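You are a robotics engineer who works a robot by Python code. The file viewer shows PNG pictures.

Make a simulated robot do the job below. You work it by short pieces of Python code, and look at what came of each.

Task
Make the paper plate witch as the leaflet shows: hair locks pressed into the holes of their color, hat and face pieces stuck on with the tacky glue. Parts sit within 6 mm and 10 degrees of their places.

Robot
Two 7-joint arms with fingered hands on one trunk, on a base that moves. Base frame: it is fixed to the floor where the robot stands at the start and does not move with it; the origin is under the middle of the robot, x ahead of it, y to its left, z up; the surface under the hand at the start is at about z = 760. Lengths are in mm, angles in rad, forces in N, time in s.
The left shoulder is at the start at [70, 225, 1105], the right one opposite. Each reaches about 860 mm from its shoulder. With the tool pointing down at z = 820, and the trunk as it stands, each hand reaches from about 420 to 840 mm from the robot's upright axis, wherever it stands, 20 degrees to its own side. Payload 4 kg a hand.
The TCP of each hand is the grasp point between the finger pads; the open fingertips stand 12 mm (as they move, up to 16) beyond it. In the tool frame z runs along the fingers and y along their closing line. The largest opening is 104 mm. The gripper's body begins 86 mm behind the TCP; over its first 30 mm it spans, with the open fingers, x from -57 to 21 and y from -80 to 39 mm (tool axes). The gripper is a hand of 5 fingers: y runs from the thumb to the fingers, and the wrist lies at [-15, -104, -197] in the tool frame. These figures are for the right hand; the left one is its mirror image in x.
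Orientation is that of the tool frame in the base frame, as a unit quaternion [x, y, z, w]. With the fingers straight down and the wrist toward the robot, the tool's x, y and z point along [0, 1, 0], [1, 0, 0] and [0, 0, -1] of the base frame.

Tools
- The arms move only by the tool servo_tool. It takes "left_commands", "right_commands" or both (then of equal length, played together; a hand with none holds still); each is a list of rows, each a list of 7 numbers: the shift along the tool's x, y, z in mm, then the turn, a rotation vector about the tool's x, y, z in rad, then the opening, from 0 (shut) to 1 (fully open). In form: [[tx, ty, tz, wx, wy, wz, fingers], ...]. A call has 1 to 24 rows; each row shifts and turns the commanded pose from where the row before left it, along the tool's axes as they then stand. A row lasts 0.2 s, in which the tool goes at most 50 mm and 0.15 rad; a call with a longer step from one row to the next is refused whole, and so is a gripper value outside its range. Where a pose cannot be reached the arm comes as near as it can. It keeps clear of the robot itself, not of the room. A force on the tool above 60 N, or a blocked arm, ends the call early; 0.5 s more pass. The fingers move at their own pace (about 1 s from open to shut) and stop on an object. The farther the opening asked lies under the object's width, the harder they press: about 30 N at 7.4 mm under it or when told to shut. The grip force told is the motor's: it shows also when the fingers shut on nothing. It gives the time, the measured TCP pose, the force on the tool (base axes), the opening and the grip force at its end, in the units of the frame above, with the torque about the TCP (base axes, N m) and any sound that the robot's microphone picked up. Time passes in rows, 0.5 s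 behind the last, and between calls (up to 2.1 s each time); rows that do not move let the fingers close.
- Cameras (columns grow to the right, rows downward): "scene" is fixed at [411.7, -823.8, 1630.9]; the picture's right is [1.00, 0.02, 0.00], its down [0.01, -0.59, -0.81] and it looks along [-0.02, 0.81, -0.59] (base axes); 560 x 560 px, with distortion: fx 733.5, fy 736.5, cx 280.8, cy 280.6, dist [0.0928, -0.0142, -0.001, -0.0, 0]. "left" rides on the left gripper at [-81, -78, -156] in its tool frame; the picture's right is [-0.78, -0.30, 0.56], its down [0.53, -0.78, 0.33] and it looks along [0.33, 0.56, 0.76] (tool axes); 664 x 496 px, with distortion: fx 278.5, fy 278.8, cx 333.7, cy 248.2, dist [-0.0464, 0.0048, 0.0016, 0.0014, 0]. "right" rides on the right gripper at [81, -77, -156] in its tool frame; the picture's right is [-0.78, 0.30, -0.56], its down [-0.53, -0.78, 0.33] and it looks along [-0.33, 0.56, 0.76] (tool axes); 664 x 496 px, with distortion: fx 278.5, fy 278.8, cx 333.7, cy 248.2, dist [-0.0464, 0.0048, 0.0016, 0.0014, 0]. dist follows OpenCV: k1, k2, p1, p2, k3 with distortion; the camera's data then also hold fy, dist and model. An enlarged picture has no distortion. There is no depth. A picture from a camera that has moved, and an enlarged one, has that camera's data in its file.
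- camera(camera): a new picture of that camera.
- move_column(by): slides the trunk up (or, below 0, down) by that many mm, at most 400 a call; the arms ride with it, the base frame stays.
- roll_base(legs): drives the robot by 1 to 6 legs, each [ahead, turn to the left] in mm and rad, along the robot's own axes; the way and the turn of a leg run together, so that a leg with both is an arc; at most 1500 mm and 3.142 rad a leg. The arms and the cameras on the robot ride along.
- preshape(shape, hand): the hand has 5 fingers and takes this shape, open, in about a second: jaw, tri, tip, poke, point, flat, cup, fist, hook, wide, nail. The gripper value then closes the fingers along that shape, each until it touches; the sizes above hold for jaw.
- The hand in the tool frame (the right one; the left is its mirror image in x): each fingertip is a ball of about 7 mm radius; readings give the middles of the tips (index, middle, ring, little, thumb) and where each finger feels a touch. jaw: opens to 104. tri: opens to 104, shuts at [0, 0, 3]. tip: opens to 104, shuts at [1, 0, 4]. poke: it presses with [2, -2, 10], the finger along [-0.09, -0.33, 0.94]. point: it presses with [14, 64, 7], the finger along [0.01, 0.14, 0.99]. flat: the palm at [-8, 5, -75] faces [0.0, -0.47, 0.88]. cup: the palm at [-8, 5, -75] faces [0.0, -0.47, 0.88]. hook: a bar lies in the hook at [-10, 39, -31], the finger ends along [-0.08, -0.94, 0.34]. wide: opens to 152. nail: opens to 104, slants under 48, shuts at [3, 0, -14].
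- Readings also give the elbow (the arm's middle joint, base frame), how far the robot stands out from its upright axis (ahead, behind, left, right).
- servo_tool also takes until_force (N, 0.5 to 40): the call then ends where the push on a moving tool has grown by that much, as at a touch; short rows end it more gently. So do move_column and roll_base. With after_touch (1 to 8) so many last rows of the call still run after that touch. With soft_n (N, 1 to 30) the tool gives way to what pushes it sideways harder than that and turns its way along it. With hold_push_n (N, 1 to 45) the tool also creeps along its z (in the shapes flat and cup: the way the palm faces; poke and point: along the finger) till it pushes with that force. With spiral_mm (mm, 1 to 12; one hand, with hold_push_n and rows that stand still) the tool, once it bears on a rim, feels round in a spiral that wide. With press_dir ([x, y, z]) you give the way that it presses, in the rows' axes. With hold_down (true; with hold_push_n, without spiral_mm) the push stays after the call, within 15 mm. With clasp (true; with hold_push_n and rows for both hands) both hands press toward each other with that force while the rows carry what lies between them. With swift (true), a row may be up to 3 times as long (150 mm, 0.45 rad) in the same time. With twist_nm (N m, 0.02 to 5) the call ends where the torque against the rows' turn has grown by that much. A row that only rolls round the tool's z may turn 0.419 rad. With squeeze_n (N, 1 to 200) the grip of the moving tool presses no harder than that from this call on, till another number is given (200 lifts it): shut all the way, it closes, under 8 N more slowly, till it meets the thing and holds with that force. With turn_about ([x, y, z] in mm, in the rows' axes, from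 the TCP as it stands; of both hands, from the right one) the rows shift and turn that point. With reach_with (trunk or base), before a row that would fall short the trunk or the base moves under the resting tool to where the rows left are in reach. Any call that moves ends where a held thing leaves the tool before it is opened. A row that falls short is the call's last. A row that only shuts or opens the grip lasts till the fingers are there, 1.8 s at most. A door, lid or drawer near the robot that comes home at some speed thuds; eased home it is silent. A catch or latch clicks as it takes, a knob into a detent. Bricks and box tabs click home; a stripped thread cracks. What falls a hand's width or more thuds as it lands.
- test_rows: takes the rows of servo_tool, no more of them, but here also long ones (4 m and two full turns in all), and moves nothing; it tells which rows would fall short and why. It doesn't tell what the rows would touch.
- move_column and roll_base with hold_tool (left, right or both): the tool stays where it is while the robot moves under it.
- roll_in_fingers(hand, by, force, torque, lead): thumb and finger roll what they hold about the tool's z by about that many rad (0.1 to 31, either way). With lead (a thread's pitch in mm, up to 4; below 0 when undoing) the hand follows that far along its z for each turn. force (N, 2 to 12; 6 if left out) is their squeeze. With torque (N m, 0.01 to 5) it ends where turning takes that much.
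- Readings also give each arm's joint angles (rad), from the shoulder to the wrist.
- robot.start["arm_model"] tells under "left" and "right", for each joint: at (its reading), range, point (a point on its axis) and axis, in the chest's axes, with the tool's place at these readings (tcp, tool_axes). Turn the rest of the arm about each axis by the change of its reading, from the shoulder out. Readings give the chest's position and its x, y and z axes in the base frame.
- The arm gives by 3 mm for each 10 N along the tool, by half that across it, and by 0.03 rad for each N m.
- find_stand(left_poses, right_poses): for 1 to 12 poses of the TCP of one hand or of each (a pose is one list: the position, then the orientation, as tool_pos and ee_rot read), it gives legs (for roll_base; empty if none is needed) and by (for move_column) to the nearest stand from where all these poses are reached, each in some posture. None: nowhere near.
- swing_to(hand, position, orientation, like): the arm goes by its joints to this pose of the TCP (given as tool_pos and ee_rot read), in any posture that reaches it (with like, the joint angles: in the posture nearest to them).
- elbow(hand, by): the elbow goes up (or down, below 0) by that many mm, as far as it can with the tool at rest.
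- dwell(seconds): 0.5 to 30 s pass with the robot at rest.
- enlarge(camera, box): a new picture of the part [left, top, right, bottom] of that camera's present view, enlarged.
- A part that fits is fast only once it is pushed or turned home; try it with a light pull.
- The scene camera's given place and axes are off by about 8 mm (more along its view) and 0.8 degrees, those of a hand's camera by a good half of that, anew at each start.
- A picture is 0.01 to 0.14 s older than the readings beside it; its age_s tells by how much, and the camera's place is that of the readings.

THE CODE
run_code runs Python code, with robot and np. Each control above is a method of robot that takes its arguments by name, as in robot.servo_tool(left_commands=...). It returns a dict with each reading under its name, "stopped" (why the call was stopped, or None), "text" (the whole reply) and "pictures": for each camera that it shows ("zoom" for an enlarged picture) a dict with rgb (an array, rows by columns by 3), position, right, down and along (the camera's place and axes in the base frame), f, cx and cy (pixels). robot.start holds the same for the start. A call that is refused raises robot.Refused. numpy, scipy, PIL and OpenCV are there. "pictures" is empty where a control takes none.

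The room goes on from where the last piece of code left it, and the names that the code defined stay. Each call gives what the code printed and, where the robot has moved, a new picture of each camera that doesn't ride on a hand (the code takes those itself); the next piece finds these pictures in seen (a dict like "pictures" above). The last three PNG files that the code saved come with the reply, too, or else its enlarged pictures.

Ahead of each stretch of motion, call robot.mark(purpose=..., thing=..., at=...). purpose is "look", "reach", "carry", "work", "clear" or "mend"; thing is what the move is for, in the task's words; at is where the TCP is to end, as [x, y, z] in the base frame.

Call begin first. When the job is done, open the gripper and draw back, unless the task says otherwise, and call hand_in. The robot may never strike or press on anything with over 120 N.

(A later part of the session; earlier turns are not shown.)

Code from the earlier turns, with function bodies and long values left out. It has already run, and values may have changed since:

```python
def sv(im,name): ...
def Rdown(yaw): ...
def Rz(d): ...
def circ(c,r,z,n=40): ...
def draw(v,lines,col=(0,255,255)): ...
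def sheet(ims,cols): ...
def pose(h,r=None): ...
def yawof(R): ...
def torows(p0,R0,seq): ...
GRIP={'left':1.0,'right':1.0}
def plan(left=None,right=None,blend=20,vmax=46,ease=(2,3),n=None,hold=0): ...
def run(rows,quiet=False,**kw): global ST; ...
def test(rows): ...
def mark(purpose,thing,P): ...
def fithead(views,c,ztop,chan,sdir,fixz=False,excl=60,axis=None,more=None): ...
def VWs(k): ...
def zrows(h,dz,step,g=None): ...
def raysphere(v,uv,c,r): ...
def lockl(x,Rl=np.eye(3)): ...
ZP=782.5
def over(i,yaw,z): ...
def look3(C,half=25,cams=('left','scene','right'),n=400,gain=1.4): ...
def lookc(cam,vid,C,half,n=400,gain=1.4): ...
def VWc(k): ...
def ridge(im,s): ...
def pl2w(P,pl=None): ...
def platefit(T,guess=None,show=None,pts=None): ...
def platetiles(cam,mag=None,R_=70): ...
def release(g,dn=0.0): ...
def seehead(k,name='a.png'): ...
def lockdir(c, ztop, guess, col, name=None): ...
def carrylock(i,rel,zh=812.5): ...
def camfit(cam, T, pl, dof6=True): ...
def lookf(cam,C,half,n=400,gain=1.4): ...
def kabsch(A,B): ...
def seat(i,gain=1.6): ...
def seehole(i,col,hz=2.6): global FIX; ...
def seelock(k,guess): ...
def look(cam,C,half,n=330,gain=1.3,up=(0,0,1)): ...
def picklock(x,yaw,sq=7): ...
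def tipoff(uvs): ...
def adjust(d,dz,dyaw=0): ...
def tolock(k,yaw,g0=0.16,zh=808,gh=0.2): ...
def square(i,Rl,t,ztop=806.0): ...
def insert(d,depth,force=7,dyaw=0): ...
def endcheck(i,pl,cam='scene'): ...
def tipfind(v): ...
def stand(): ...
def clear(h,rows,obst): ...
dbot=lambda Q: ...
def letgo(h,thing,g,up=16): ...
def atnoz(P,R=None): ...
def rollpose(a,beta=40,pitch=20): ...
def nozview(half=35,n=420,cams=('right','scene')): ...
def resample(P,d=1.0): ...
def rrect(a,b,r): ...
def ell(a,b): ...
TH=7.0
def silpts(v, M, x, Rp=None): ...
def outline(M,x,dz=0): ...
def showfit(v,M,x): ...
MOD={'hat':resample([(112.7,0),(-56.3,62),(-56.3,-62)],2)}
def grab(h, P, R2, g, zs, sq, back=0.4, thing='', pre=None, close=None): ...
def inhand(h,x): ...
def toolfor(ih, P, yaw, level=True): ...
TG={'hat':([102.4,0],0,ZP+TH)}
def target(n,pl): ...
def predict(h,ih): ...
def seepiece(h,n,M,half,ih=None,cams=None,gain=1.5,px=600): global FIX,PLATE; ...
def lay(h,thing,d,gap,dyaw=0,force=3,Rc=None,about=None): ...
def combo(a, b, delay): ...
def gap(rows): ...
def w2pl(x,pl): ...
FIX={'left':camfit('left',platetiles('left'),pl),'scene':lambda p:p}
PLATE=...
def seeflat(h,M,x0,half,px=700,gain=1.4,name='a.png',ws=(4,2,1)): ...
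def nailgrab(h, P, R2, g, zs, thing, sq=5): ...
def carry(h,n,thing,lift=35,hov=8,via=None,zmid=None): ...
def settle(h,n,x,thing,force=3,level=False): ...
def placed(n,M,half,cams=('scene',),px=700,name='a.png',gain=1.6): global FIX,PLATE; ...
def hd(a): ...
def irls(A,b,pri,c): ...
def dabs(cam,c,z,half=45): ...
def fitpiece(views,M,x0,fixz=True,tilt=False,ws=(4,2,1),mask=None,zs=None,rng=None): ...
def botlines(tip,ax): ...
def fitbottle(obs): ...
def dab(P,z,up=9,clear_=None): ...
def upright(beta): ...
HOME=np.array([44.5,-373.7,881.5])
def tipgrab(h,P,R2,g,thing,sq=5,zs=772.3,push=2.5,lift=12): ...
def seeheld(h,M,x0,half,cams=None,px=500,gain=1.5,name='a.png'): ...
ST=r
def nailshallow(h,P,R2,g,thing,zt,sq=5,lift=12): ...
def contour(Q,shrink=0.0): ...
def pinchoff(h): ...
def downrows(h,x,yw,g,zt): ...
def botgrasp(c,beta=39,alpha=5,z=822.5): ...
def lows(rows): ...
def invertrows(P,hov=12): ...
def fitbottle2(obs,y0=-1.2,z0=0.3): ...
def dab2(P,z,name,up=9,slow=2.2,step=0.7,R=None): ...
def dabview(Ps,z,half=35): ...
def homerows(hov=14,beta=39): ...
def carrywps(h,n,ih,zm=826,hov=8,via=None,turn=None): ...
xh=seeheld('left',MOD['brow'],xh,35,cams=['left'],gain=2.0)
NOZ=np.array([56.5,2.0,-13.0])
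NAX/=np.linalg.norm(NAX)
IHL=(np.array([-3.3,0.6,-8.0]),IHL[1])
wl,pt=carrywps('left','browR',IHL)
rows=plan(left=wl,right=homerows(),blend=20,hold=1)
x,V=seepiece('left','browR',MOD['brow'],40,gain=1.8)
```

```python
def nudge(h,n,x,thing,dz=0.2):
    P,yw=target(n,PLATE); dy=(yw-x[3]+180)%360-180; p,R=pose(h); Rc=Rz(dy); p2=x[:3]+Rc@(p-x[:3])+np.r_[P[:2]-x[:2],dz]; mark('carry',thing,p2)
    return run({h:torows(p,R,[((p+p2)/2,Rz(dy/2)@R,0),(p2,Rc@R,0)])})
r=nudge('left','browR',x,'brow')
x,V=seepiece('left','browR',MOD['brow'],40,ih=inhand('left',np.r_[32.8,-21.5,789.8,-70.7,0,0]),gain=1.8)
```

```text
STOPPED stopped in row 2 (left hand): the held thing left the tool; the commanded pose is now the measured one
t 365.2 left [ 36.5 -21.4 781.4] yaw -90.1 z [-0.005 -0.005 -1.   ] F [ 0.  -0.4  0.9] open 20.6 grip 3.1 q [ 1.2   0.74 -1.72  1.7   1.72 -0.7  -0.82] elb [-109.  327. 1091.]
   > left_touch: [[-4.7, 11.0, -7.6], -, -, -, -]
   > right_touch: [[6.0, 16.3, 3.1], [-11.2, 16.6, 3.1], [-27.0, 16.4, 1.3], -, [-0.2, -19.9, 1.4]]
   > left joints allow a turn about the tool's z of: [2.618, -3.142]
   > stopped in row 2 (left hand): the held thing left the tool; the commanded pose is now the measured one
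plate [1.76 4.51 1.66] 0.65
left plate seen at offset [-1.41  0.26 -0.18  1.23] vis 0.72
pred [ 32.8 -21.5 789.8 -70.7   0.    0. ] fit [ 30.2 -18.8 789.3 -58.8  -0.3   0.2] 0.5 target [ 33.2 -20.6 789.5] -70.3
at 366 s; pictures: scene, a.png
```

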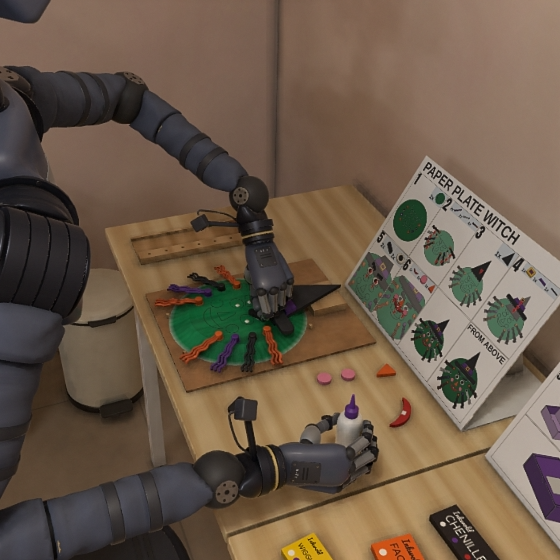

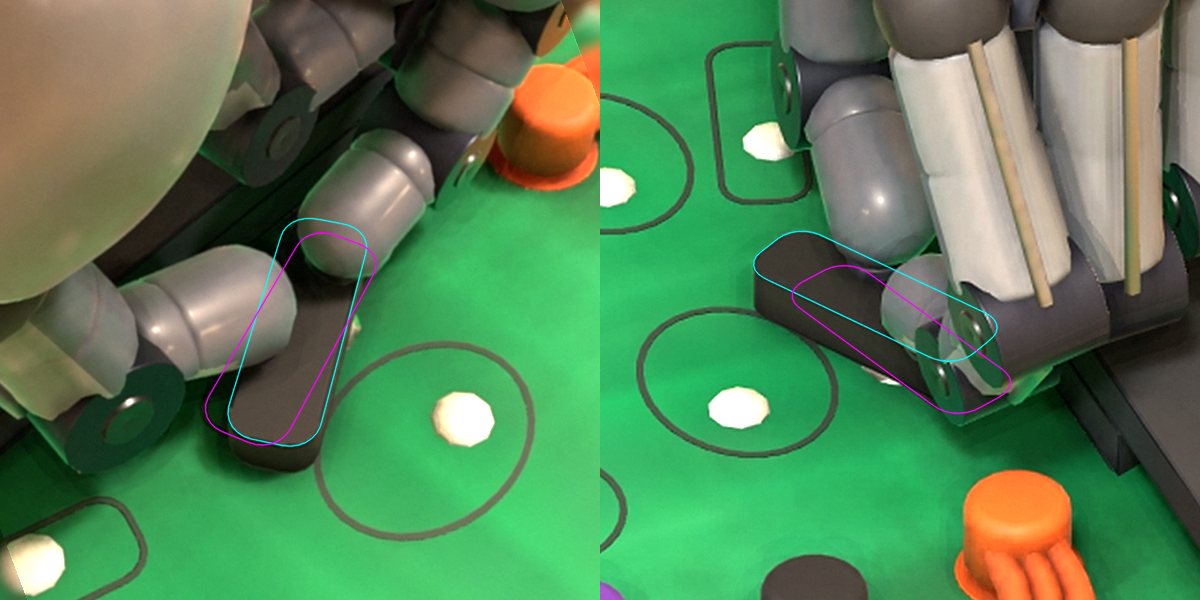

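```python
r0=robot.camera(camera='left'); print([l for l in r0['text'].split('\n') if l.startswith('left')])
V=[lookf(c,np.array([30,-19,786.]),30,750,1.9) for c in ('left','scene')]
x2,q=fitpiece(V,MOD['brow'],np.array([30.2,-18.8,789.5,-57.]),ws=(2,1)); print(x2.round(1),q)
sv(sheet([draw(v,[outline(MOD['brow'],x2),outline(MOD['brow'],x2,-7)]) for v in V],2),'a.png')
```

```text
[]
[ 30.1 -18.8 789.5 -58.4  -0.    0. ] 0.51
at 366 s; pictures: a.png
```

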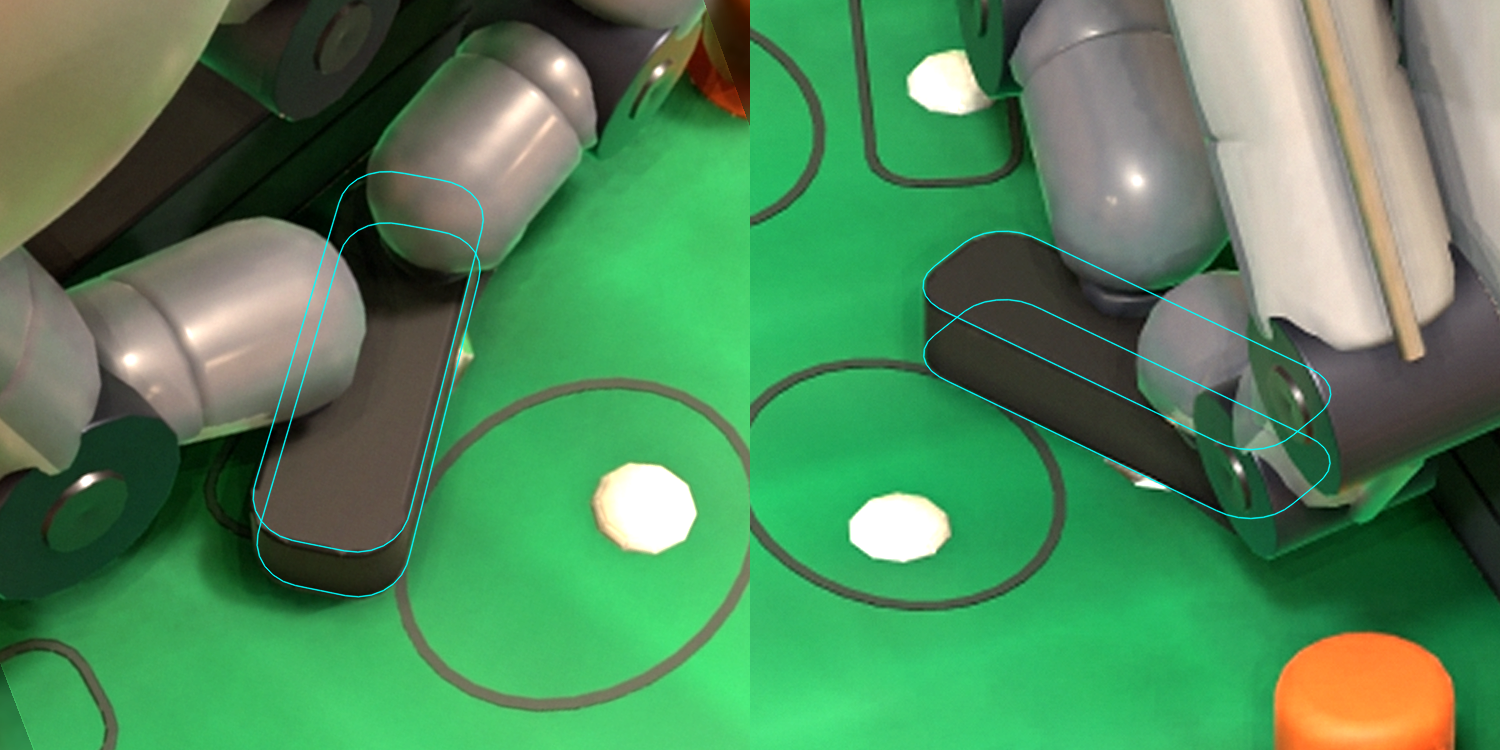

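```python
p,R=pose('left'); R2=Rdown(-90); s0=np.array([12.5,-8.4,777.9]); mark('mend','brow (push it round onto its outline)',s0)
seq=[(p+[0,0,6],R2,0),(np.r_[(p[:2]+s0[:2])/2,788],R2,0),(np.r_[s0[:2],787],R2,0),(s0+[0,0,4],R2,0),(s0,R2,0)]
r=run({'left':torows(p,R,seq)}); print(r['left_fingertips'])
def browview(x0,n='browR',h='left'):
    global PLATE
    pl,vs=platefit(platetiles('scene'))
    if vs>0.15: PLATE=pl
    FIX[h]=camfit(h,platetiles(h),PLATE)
    V=[lookf(c,x0[:3]-[0,0,3],32,700,1.9) for c in (h,'scene')]
    x2,q=fitpiece(V,MOD['brow'],x0[:4],ws=(3,1.5,1)); P,yw=target(n,PLATE); print(x2.round(1),q,'target',P.round(1),round(yw,1))
    p,R=pose(h); tips=[p+R@np.array(ST[h+'_fingertips'][i]) for i in (0,4)]; print(np.round(tips,1))
    sv(sheet([np.array(draw(dict(v,rgb=draw(v,[outline(MOD['brow'],x2)]+[circ(t[:2],7,t[2]) for t in tips])),[outline(MOD['brow'],np.r_[P,yw],-TH)],(255,0,255))) for v in V],2),'a.png'); return x2
x2=browview(x2)
```

```text
t 367.8 left [ 11.2  -7.9 777.1] yaw -90.1 z [-0.002  0.002 -1.   ] F [-0.2 -0.9  0.3] open 0.0 grip 5.1 q [ 1.18  0.81 -1.74  1.8   1.65 -0.67 -0.77] elb [-123.  341. 1094.]
   > right_touch: [[5.9, 15.8, 1.4], [-11.5, 16.7, 3.4], [-26.7, 15.5, 0.7], -, [-0.2, -20.7, 1.7]]
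   > left joints allow a turn about the tool's z of: [2.793, -2.269]
[[-3.9, 4.2, -13.9], [7.4, -4.2, -55.9], [24.9, -5.7, -62.9], [36.1, -6.9, -68.2], [-3.1, -7.0, -15.4]]
left plate seen at offset [ 0.05  0.35 -0.07 -0.94] vis 0.63
[ 30.  -18.3 789.5 -58.8   0.   -0. ] 0.41 target [ 33.2 -20.6 789.5] -70.4
[[  7.3 -12.1 791. ]
 [  8.1  -1.  792.5]]
at 368 s; pictures: scene, a.png
```

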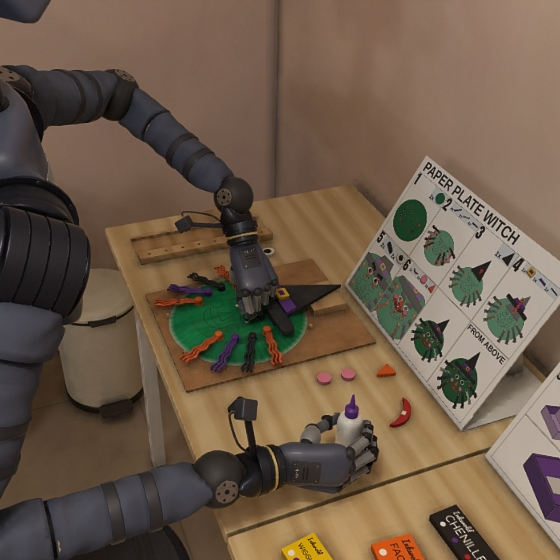

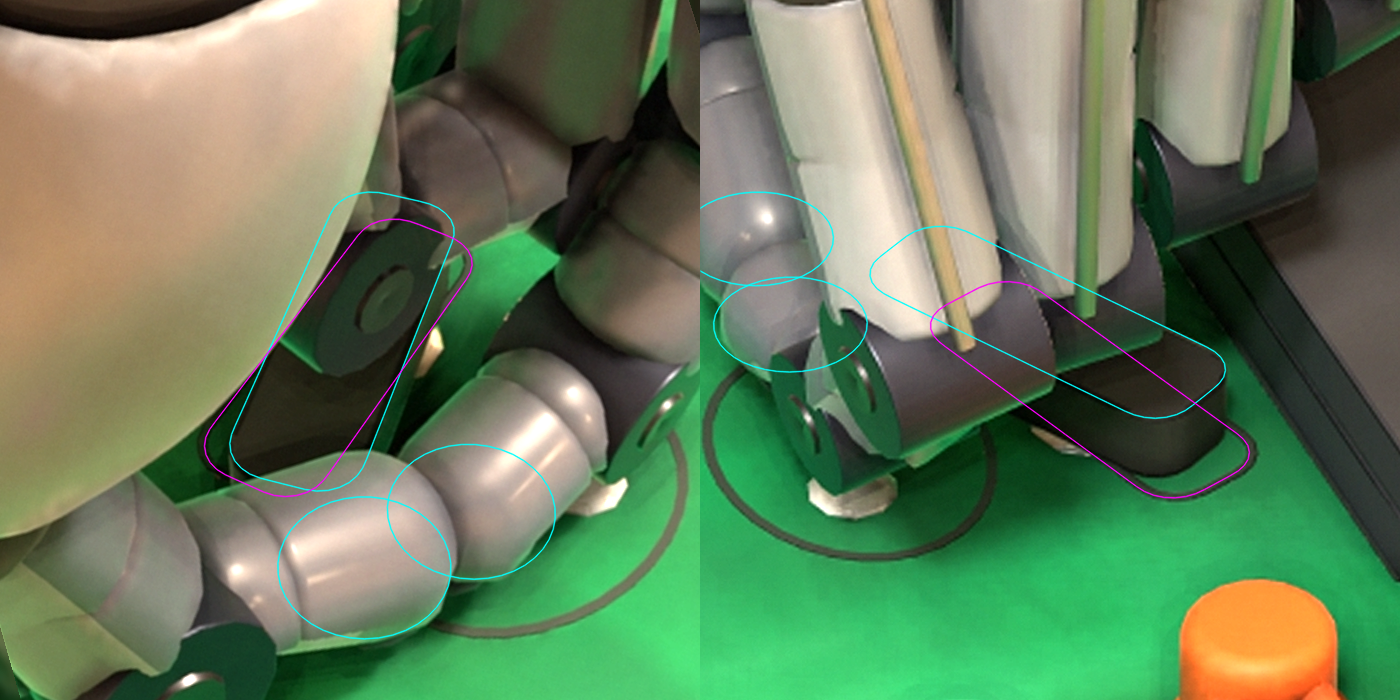

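```python
p,R=pose('left'); R2=Rdown(-90); e0=np.array([21.0,-9.1,777.6]); mark('mend','brow (push it round onto its outline)',e0)
seq=[(np.array(q),R2,0) for q in [(14,-9.6,777.6),(16.5,-9.5,777.6),(19,-9.3,777.6),e0]]
r=run({'left':torows(p,R,seq)},until_force=4); print(r['left_fingertips'])
x2=browview(np.array([33,-20,789.5,-68.]))
```

```text
t 369.1 left [ 21.9  -9.  778.8] yaw -90.1 z [-0.002  0.002 -1.   ] F [ 0.   0.1 -0.6] open 0.0 grip 3.3 q [ 1.18  0.79 -1.72  1.76  1.68 -0.69 -0.8 ] elb [-118.  339. 1093.]
   > right_touch: [[6.4, 15.8, 1.7], [-11.1, 16.2, 2.4], [-26.4, 16.2, 0.5], -, [0.6, -20.0, 2.0]]
   > left joints allow a turn about the tool's z of: [2.793, -3.142]
[[-4.2, 3.5, -13.9], [7.6, -3.0, -57.5], [25.6, -5.2, -65.1], [37.1, -6.0, -69.4], [-3.0, -8.1, -14.2]]
left plate seen at offset [-1.29  1.63 -0.12 -0.77] vis 0.66
[ 35.3 -20.5 789.5 -62.5   0.    0. ] 0.45 target [ 34.1 -21.6 789.5] -70.0
[[ 17.7 -12.5 792.7]
 [ 19.   -0.9 793. ]]
at 369 s; pictures: scene, a.png
```

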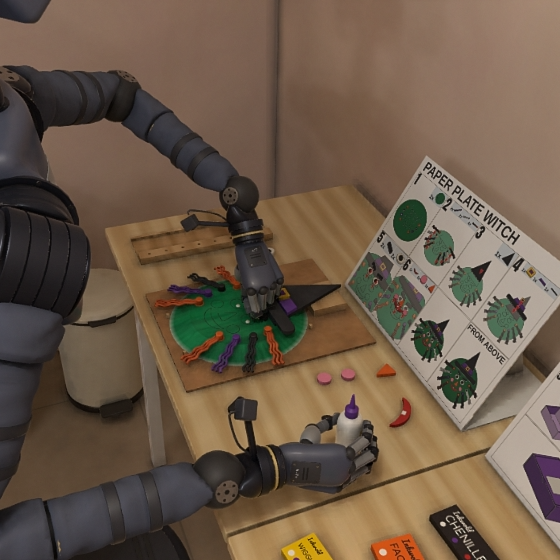

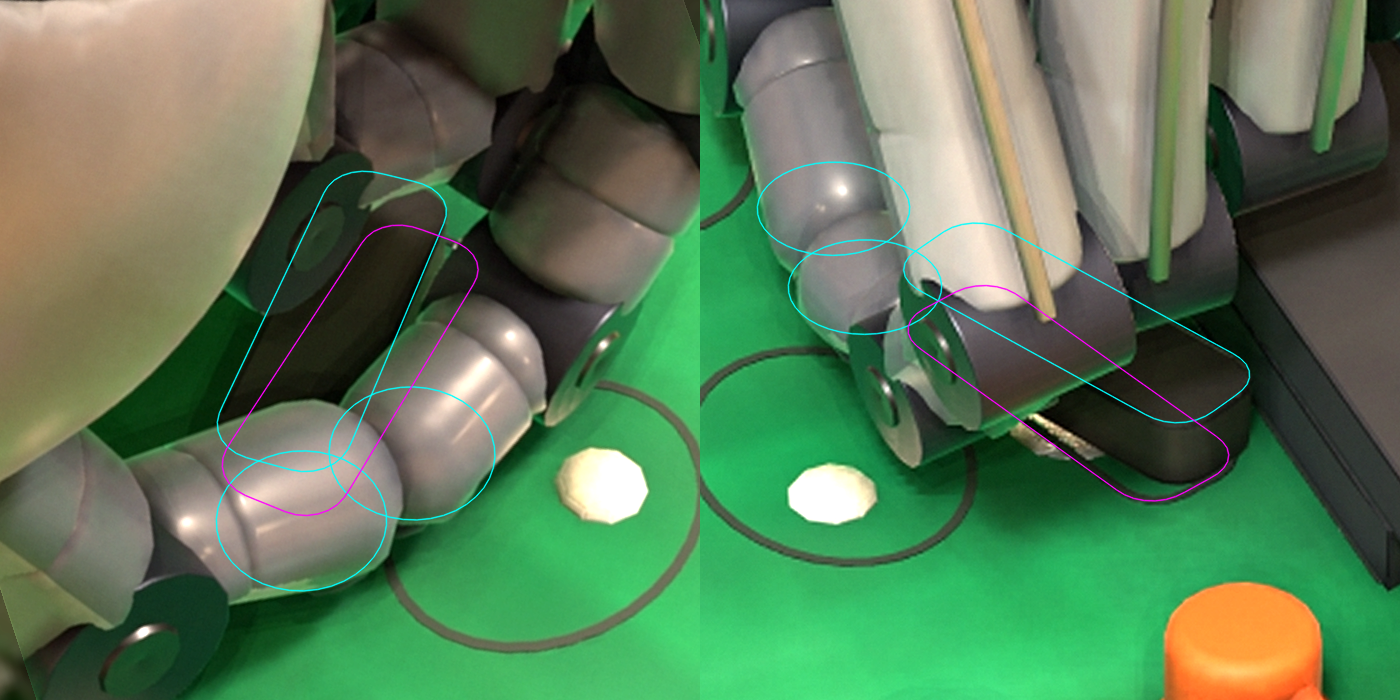

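```python
p,R=pose('left'); R2=Rdown(-90); e0=np.array([25.0,-7.1,777.9]); mark('mend','brow (push it round onto its outline)',e0)
seq=[(p+(e0-p)*k,R2,0) for k in (0.4,0.8,1.0)]+[(e0,R2,0),(e0+[-2,-0.7,4],R2,0),(e0+[-1,-4,14],R2,0.15),(np.array([34,-19,797.]),Rdown(-85),0.38)]
r=run({'left':torows(p,R,seq)}); print(r['left_fingertips'])
x2=browview(np.array([36,-20,789.5,-68.]))
```

```text
t 371.0 left [ 36.1 -19.7 796.2] yaw -84.8 z [ 0.003 -0.007 -1.   ] F [-0.5  0.2  0.6] open 37.7 grip 0.0 q [ 1.24  0.78 -1.74  1.79  1.62 -0.65 -0.63] elb [-111.  335. 1101.]
   > right_touch: [[5.8, 16.2, 2.5], [-10.8, 15.9, 3.2], [-27.8, 15.9, 0.8], -, [0.1, -19.6, 2.2]]
   > left joints allow a turn about the tool's z of: [2.793, -2.967]
[[-1.6, 26.2, -14.0], [9.6, -3.6, -49.5], [25.6, -6.8, -57.2], [36.6, -8.2, -61.4], [-0.6, -26.1, -14.7]]
left plate seen at offset [-0.8   0.16  0.08 -0.57] vis 0.75
[ 39.2 -22.1 789.5 -67.9  -0.   -0. ] 0.61 target [ 34.3 -21.8 789.5] -69.9
[[ 36.8 -45.9 810.4]
 [ 33.    6.3 810.7]]
at 371 s; pictures: scene, a.png
```

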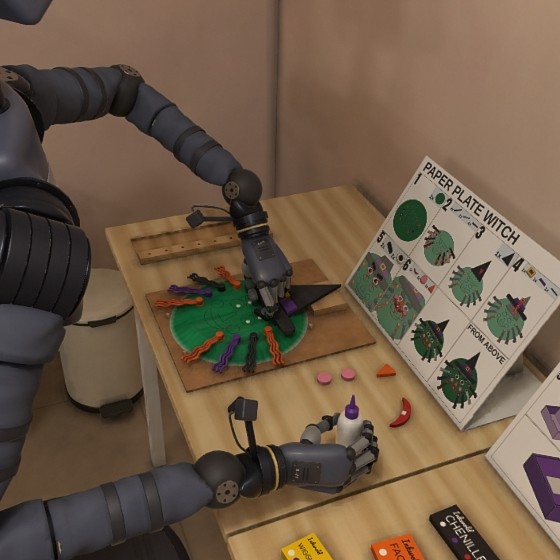

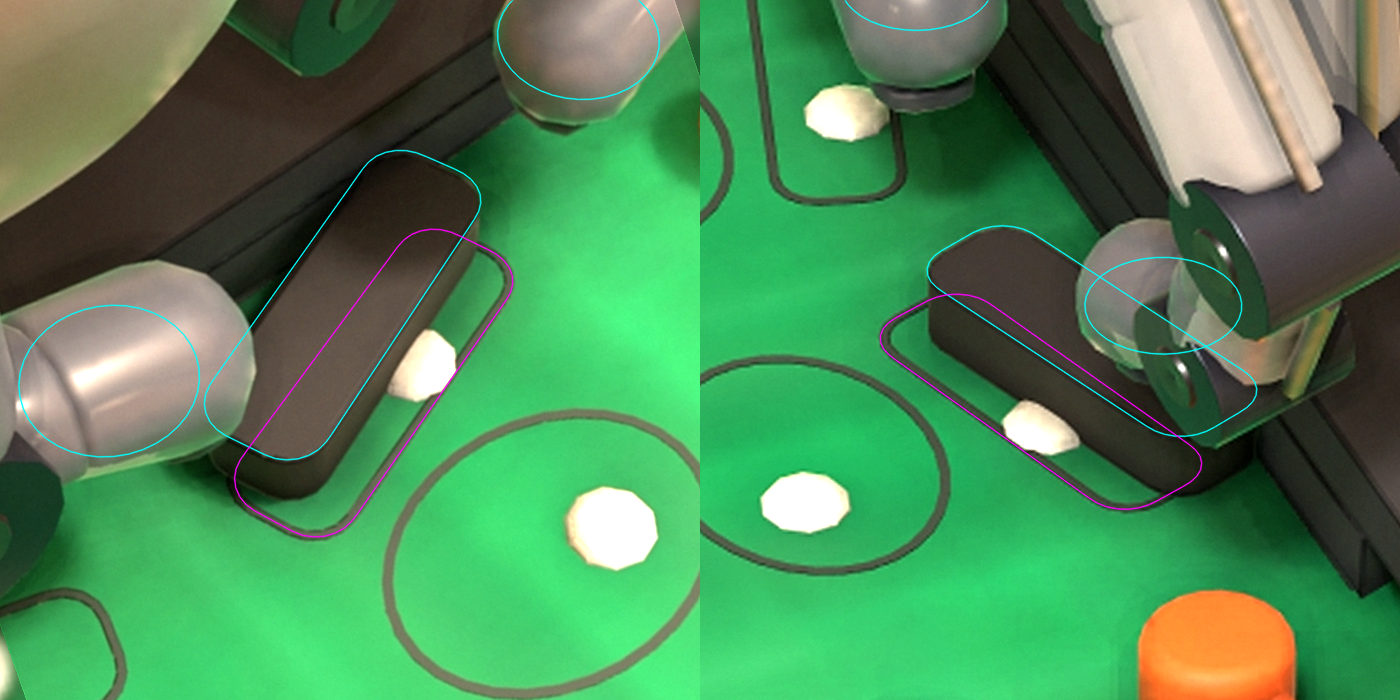

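```python
rows,t=downrows('left',x2,-83.0,0.375,779.3); mark('mend','brow (take it by the ends again)',t)
r=run({'left':rows},until_force=2); print('aim',t.round(1)); print(r['left_fingertips'])
x3=browview(x2)
```

```text
t 372.4 left [ 40.1 -22.3 780.6] yaw -83.0 z [-0.002  0.002 -1.   ] F [-1.   0.2 -0.1] open 39.9 grip 0.1 q [ 1.21  0.75 -1.75  1.74  1.59 -0.63 -0.6 ] elb [-111.  330. 1092.]
   > left_touch: [[5.7, 43.3, -16.3], -, -, -, -]
   > right_touch: [[6.7, 15.8, 1.7], [-10.6, 16.1, 2.5], [-26.8, 16.2, 0.9], -, [-0.3, -20.4, 2.0]]
   > left joints allow a turn about the tool's z of: [2.793, -2.269]
aim [ 41.7 -22.4 779.3]
[[-1.5, 27.1, -14.6], [8.4, -4.2, -47.1], [24.4, -6.1, -56.3], [36.6, -7.6, -62.4], [-1.9, -27.3, -15.5]]
left plate seen at offset [ 0.29  0.12 -0.   -0.34] vis 0.74
[ 39.1 -22.1 789.5 -67.8   0.    0. ] 0.68 target [ 34.3 -21.9 789.5] -69.9
[[ 41.9 -49.4 795.1]
 [ 34.9   4.5 796.2]]
at 372 s; pictures: scene, a.png
```

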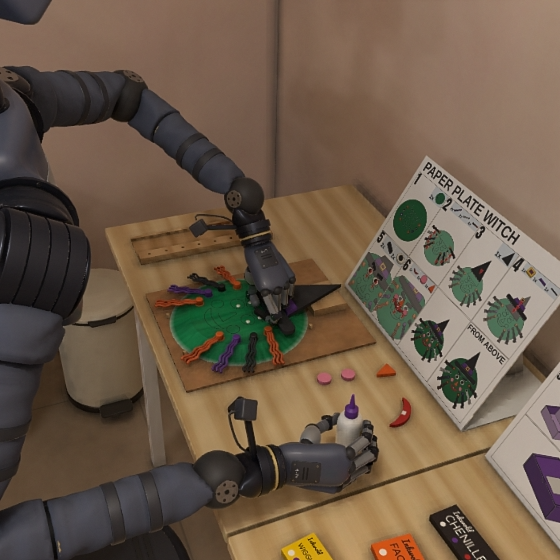

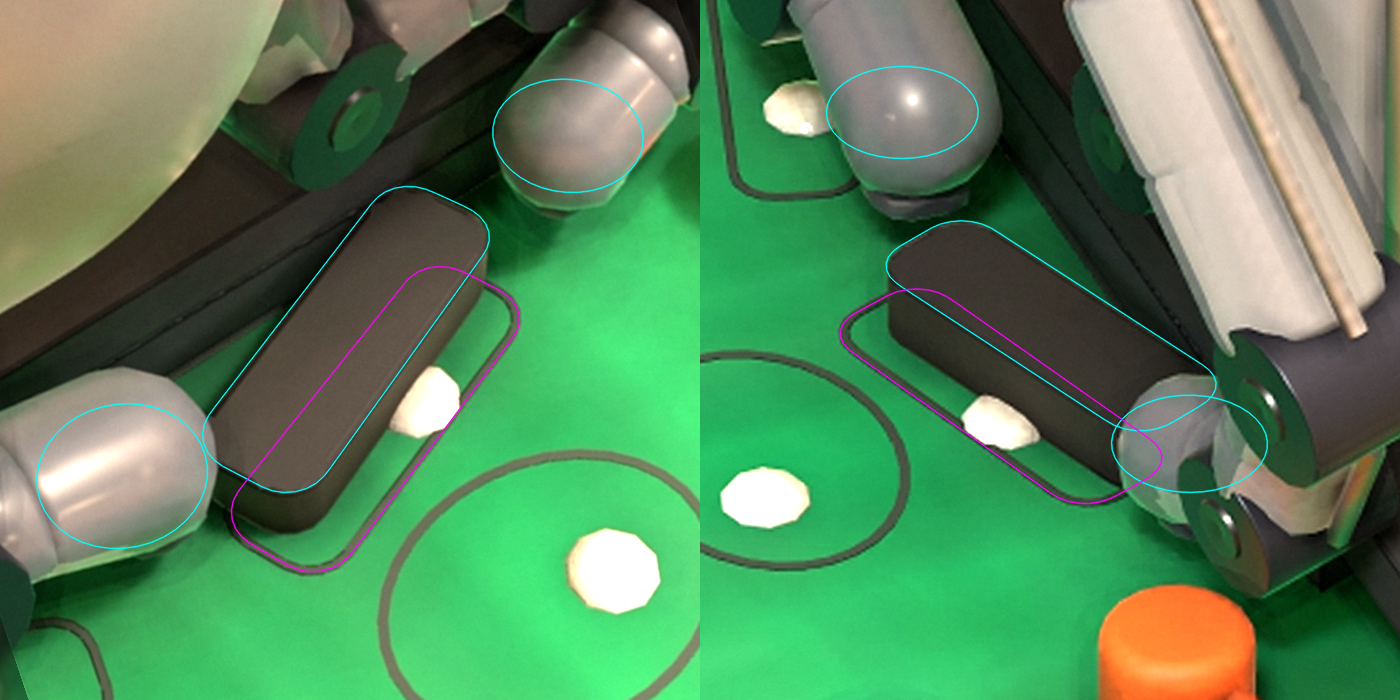

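```python
p,R=pose('left'); R2=Rdown(-83); a=np.array([38.9,-22.2,780.6]); b=np.array([38.9,-22.2,779.0])
r=run({'left':torows(p,R,[(a,R2,0.375),(b,R2,0.375),(b,R2,0.265),(b,R2,0.265)])},squeeze_n=4.5); print(r['left_fingertips'])
x3=browview(x3)
```

```text
t 374.2 left [ 39.  -23.2 779.4] yaw -83.0 z [-0.001  0.004 -1.   ] F [0.3 0.4 0.7] open 30.6 grip 4.1 q [ 1.21  0.75 -1.75  1.75  1.58 -0.63 -0.6 ] elb [-111.  330. 1092.]
   > left_mean force: [0.12, 0.01, 0.78]
   > left_touch: [[0.9, 17.6, -8.5], -, -, -, [-3.8, -18.3, -9.8]]
   > right_mean force: [0.13, 0.23, -0.91]
   > right_touch: [[5.9, 16.6, 1.8], [-10.6, 16.7, 3.1], [-27.3, 15.9, 0.7], -, [0.1, -19.7, 2.9]]
   > left joints allow a turn about the tool's z of: [2.793, -2.269]
[[-1.3, 22.6, -13.8], [9.0, -4.1, -53.9], [25.6, -7.1, -61.2], [36.3, -8.0, -67.2], [-2.6, -24.6, -14.6]]
left plate seen at offset [ 0.23  0.71 -0.04 -1.65] vis 0.74
[ 39.1 -22.6 789.5 -67.4   0.    0. ] 0.56 target [ 34.4 -22.1 789.5] -69.8
[[ 40.5 -45.8 793.1]
 [ 33.5   0.9 794.1]]
at 374 s; pictures: scene, a.png
```

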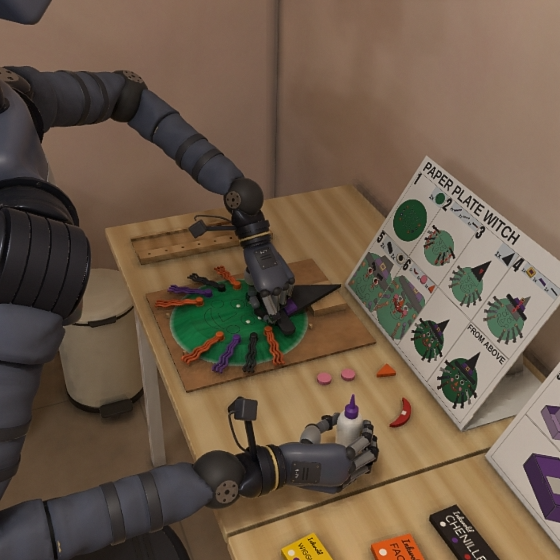

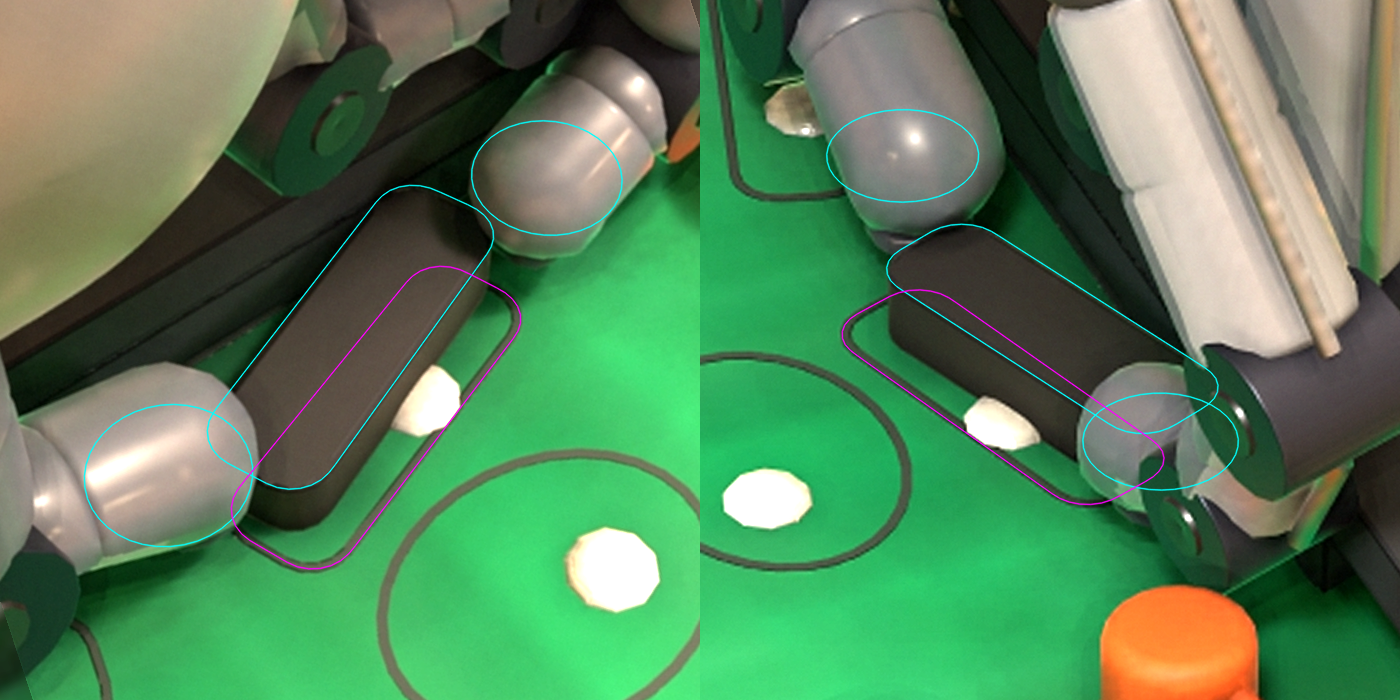

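```python
p,R=pose('left'); d=np.array([-5.2,0.6,0.0]); mark('mend','brow (slide it onto its outline)',p+d)
dt=R.T@d/3; r=run({'left':[[*map(float,dt),0,0,0,0.265]]*3+[[0,0,0,0,0,0,0.265]]}); print(r['left_fingertips'])
x3=browview(x3+[-5.2,0.6,0,0,0,0])
```

```text
t 375.1 left [ 35.5 -20.5 779.5] yaw -83.0 z [-0.001  0.004 -1.   ] F [0.6 0.4 2.4] open 30.6 grip 4.1 q [ 1.21  0.76 -1.76  1.76  1.57 -0.62 -0.58] elb [-110.  333. 1093.]
   > left_touch: [[1.4, 18.6, -8.2], -, -, -, [-1.3, -17.4, -9.5]]
   > right_touch: [[6.1, 16.5, 1.7], [-11.2, 15.7, 3.1], [-26.4, 15.6, 1.1], -, [0.6, -19.4, 1.8]]
   > left joints allow a turn about the tool's z of: [2.793, -2.269]
[[-1.3, 22.6, -13.8], [9.4, -2.7, -54.7], [24.8, -5.5, -63.3], [36.2, -7.1, -68.4], [-2.2, -23.8, -14.9]]
left plate seen at offset [-0.1   0.26 -0.04 -1.27] vis 0.74
[ 35.4 -22.3 789.5 -67.   -0.   -0. ] 0.65 target [ 32.7 -22.3 789.5] -69.8
[[ 37.  -43.1 793.2]
 [ 30.4   2.8 794.5]]
at 375 s; pictures: scene, a.png
```

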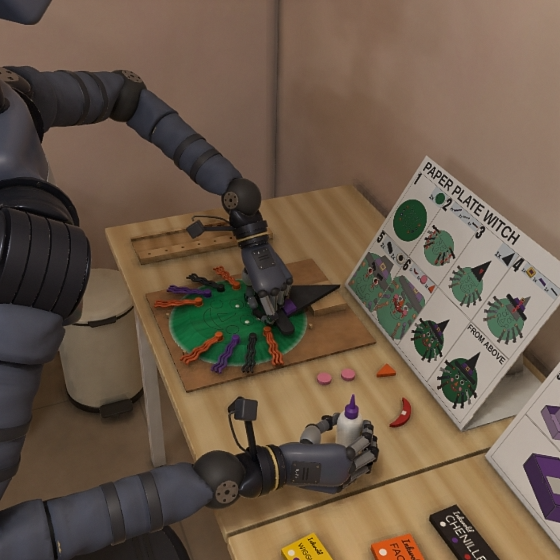

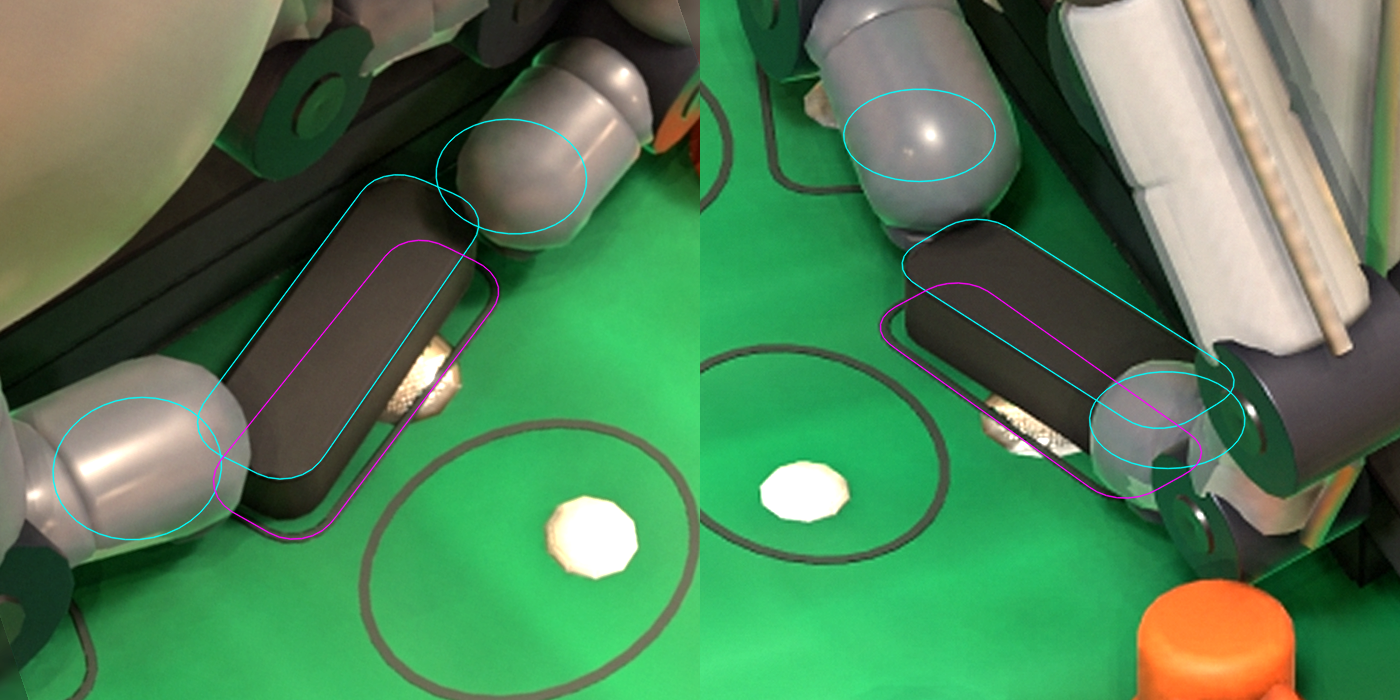

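```python
p,R=pose('left'); d=np.array([-3.2,-0.8,0.7]); mark('mend','brow (slide it onto its outline)',p+d)
r=run({'left':[[*map(float,R.T@np.array([-0.8,-0.2,0.7])),0,0,0,0.265],[*map(float,R.T@np.array([-1.2,-0.3,0])),0,0,0,0.265],[*map(float,R.T@np.array([-1.2,-0.3,0])),0,0,0,0.265]]+[[0,0,0,0,0,0,0.265]]*2}); print(r['left_fingertips'])
x3=browview(x3+[-3,0,0,0,0,0])
```

```text
t 376.2 left [ 31.  -22.7 779.9] yaw -83.0 z [-0.002  0.002 -1.   ] F [1.2 0.  0.6] open 30.4 grip 4.4 q [ 1.21  0.76 -1.76  1.78  1.55 -0.62 -0.56] elb [-110.  330. 1096.]
   > left_mean force: [0.35, 0.62, 0.52]
   > left_touch: [[1.3, 18.5, -7.4], -, -, -, [-2.2, -18.2, -8.8]]
   > right_mean force: [0.04, -0.39, -1.02]
   > right_touch: [[5.9, 16.3, 1.6], [-10.4, 16.2, 2.7], [-26.8, 15.5, 0.6], -, [-0.2, -20.5, 2.2]]
   > left joints allow a turn about the tool's z of: [2.793, -2.967]
[[-1.3, 22.6, -13.8], [9.4, -2.7, -54.7], [24.8, -5.5, -63.3], [36.2, -7.1, -68.4], [-2.2, -23.8, -14.9]]
left plate seen at offset [-0.75 -0.29 -0.04 -0.59] vis 0.75
[ 31.2 -23.1 789.5 -67.1  -0.   -0. ] 0.69 target [ 31.6 -22.9 789.5] -69.9
[[ 32.5 -45.3 793.6]
 [ 25.9   0.6 794.9]]
at 376 s; pictures: scene, a.png
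```

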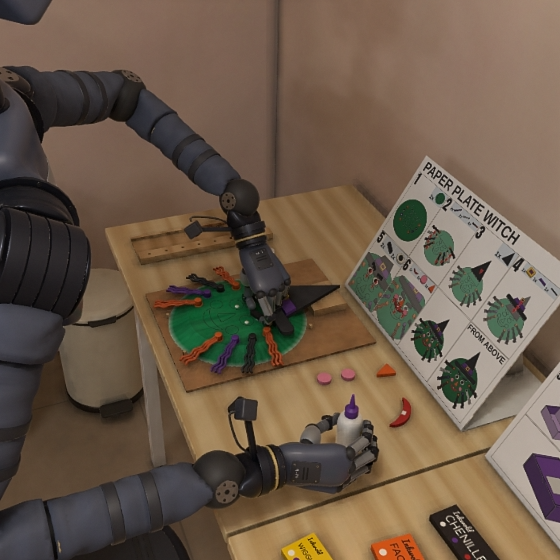

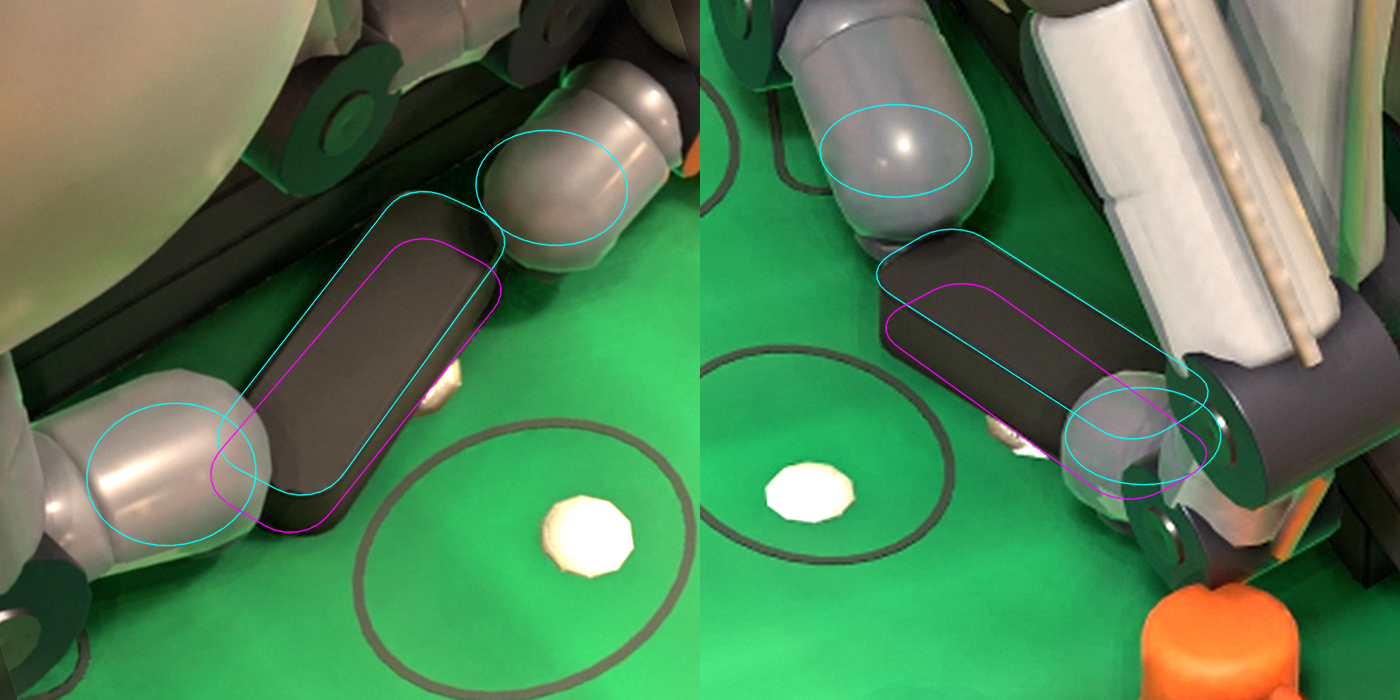

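```python
p,R=pose('right'); t=p+R@NOZ
Vn=[look(c,t-R@NAX*20,32,700,1.5) for c in ('right','scene')]
sv(sheet([draw(v,botlines(t,R@NAX)) for v in Vn],2),'a.png'); print(t,R@NAX)
```

```text
[  44.02067019 -374.51931193  898.10381838] [-0.00087827  0.00680591  0.99997645]
at 376 s; pictures: a.png
```

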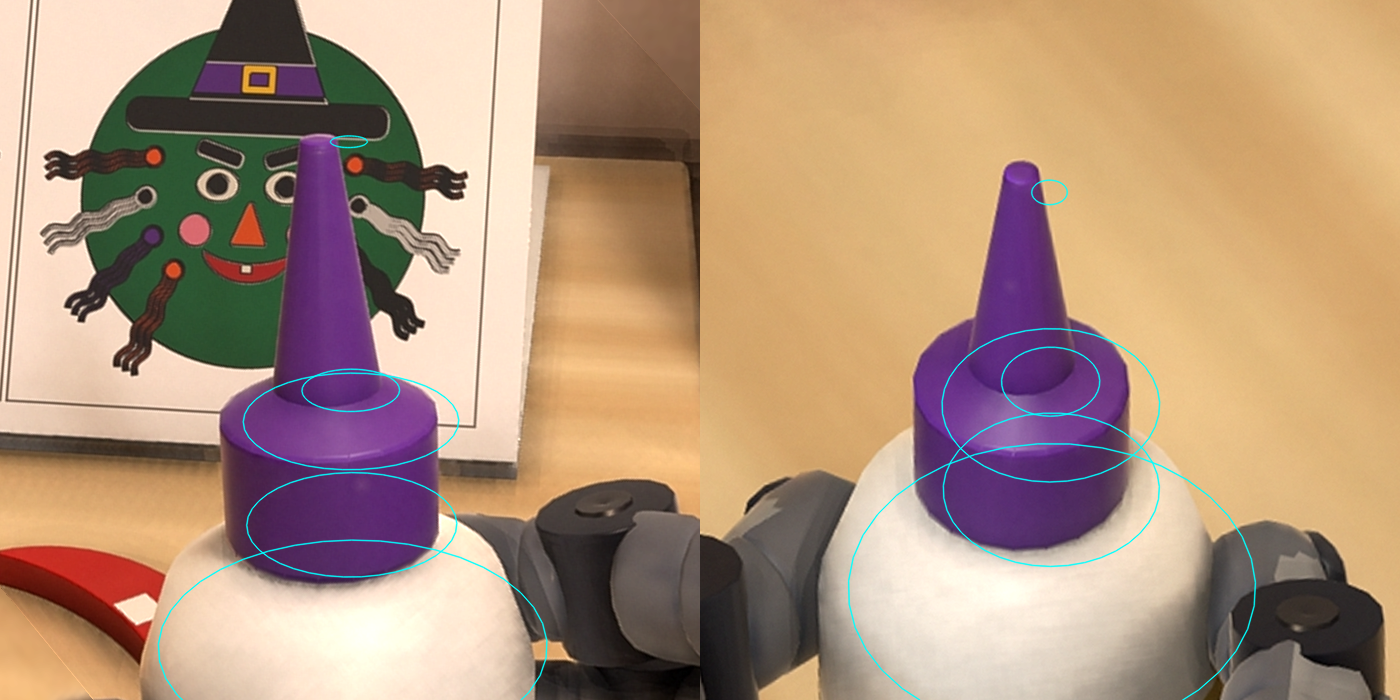

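```python
NOZ,NAX=fitbottle2([(Vn[0],[318,140],0,0.3),(Vn[1],[321,174],0,0.3),(Vn[0],[329,420],27,0.4),(Vn[1],[322,385],27,0.4)]); print(NOZ,NAX,R@NAX)
Ru=upright(39); e=HOME+[0,0,3]-Ru@NOZ
pl,Rl=pose('left'); xeL=np.array([137.5,200.6,767,15.6]); yawE=xeL[3]+2
tL=np.r_[xeL[:2],785]-Rdown(yawE)@pinchoff('left')
GRIP['left']=0.35
rows=plan(left=[(pl+[0,0,22],Rl,0.35),(pl+[8,20,38],Rz(10)@Rl,0.35),(tL+[-8,-25,32],Rdown(yawE-8),0.345),(tL,Rdown(yawE),0.345)],right=[(e,Ru,0)],blend=12,hold=1)
rows['left']=[[0,0,0,0,0,0,0.35]]+rows['left']; rows['right']=[[0,0,0,0,0,0,0]]+rows['right']
print(len(rows['left'])); test(rows)
mark('reach','eye (left hand lets go of the brow); tacky glue lowered (right hand)',tL)
r=run(rows)
xeL=seeflat('left',MOD['eye'],xeL,40,px=600,name='b.png')
xb=placed('browR',MOD['brow'],45)
```

```text
[-0.3 -0.5 -0.2  0.5 -0.7 -0.8  1.2  1.1 -1.2 -0.5 -0.4]
[ 57.36440086  -0.89351922 -12.72520394] [ 0.9777403   0.02124011 -0.20874089] [-0.01126658  0.02262679  0.9996805 ]
18
test: every row is in reach
left fingertips at the last pose, as now bent (base frame): [[404.0, 516.0, 797.0], [378.0, 508.0, 838.0], [365.0, 518.0, 846.0], [357.0, 526.0, 851.0], [370.0, 486.0, 798.0]]
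right fingertips at the last pose, as now bent (base frame): [[548.0, -69.0, 831.0], [547.0, -72.0, 814.0], [544.0, -79.0, 799.0], [534.0, -90.0, 787.0], [508.0, -50.0, 824.0]]
t 380.6 left [137.8 202.9 783.6] yaw 17.5 z [ 0.007 -0.005 -1.   ] F [-0.5  1.4  0.6] open 35.9 grip 0.0 q [ 0.99  1.01 -1.47  1.77  0.5  -1.04  1.4 ] elb [-184.  383. 1086.]
t 380.6 right [  45.4 -372.5  824.6] yaw -51.2 z [ 0.765  0.609 -0.209] F [ 0.2 -0.1 -0.5] open 24.5 grip 28.2 q [-0.5   0.26  0.07  1.96 -0.05 -0.05  1.75] elb [-483. -419.  899.]
   > right_touch: [[6.0, 16.5, 2.2], [-11.3, 16.9, 2.8], [-27.1, 15.9, 1.5], -, [-0.1, -20.1, 1.7]]
   > left joints allow a turn about the tool's z of: [0.698, -2.269]
   > right joints allow a turn about the tool's z of: [2.618, -5.411]
piece [136.6 199.3 767.   11.8] 0.57 in tool [-3.  -2.2 16.6]
browR plate [-0.03  0.8   1.96] 0.67 on plate [ 30.4 -26.8 789.5 -68.3] target ([30.7, -26], -72, 789.5) 0.98
at 381 s; pictures: scene, b.png, a.png
```

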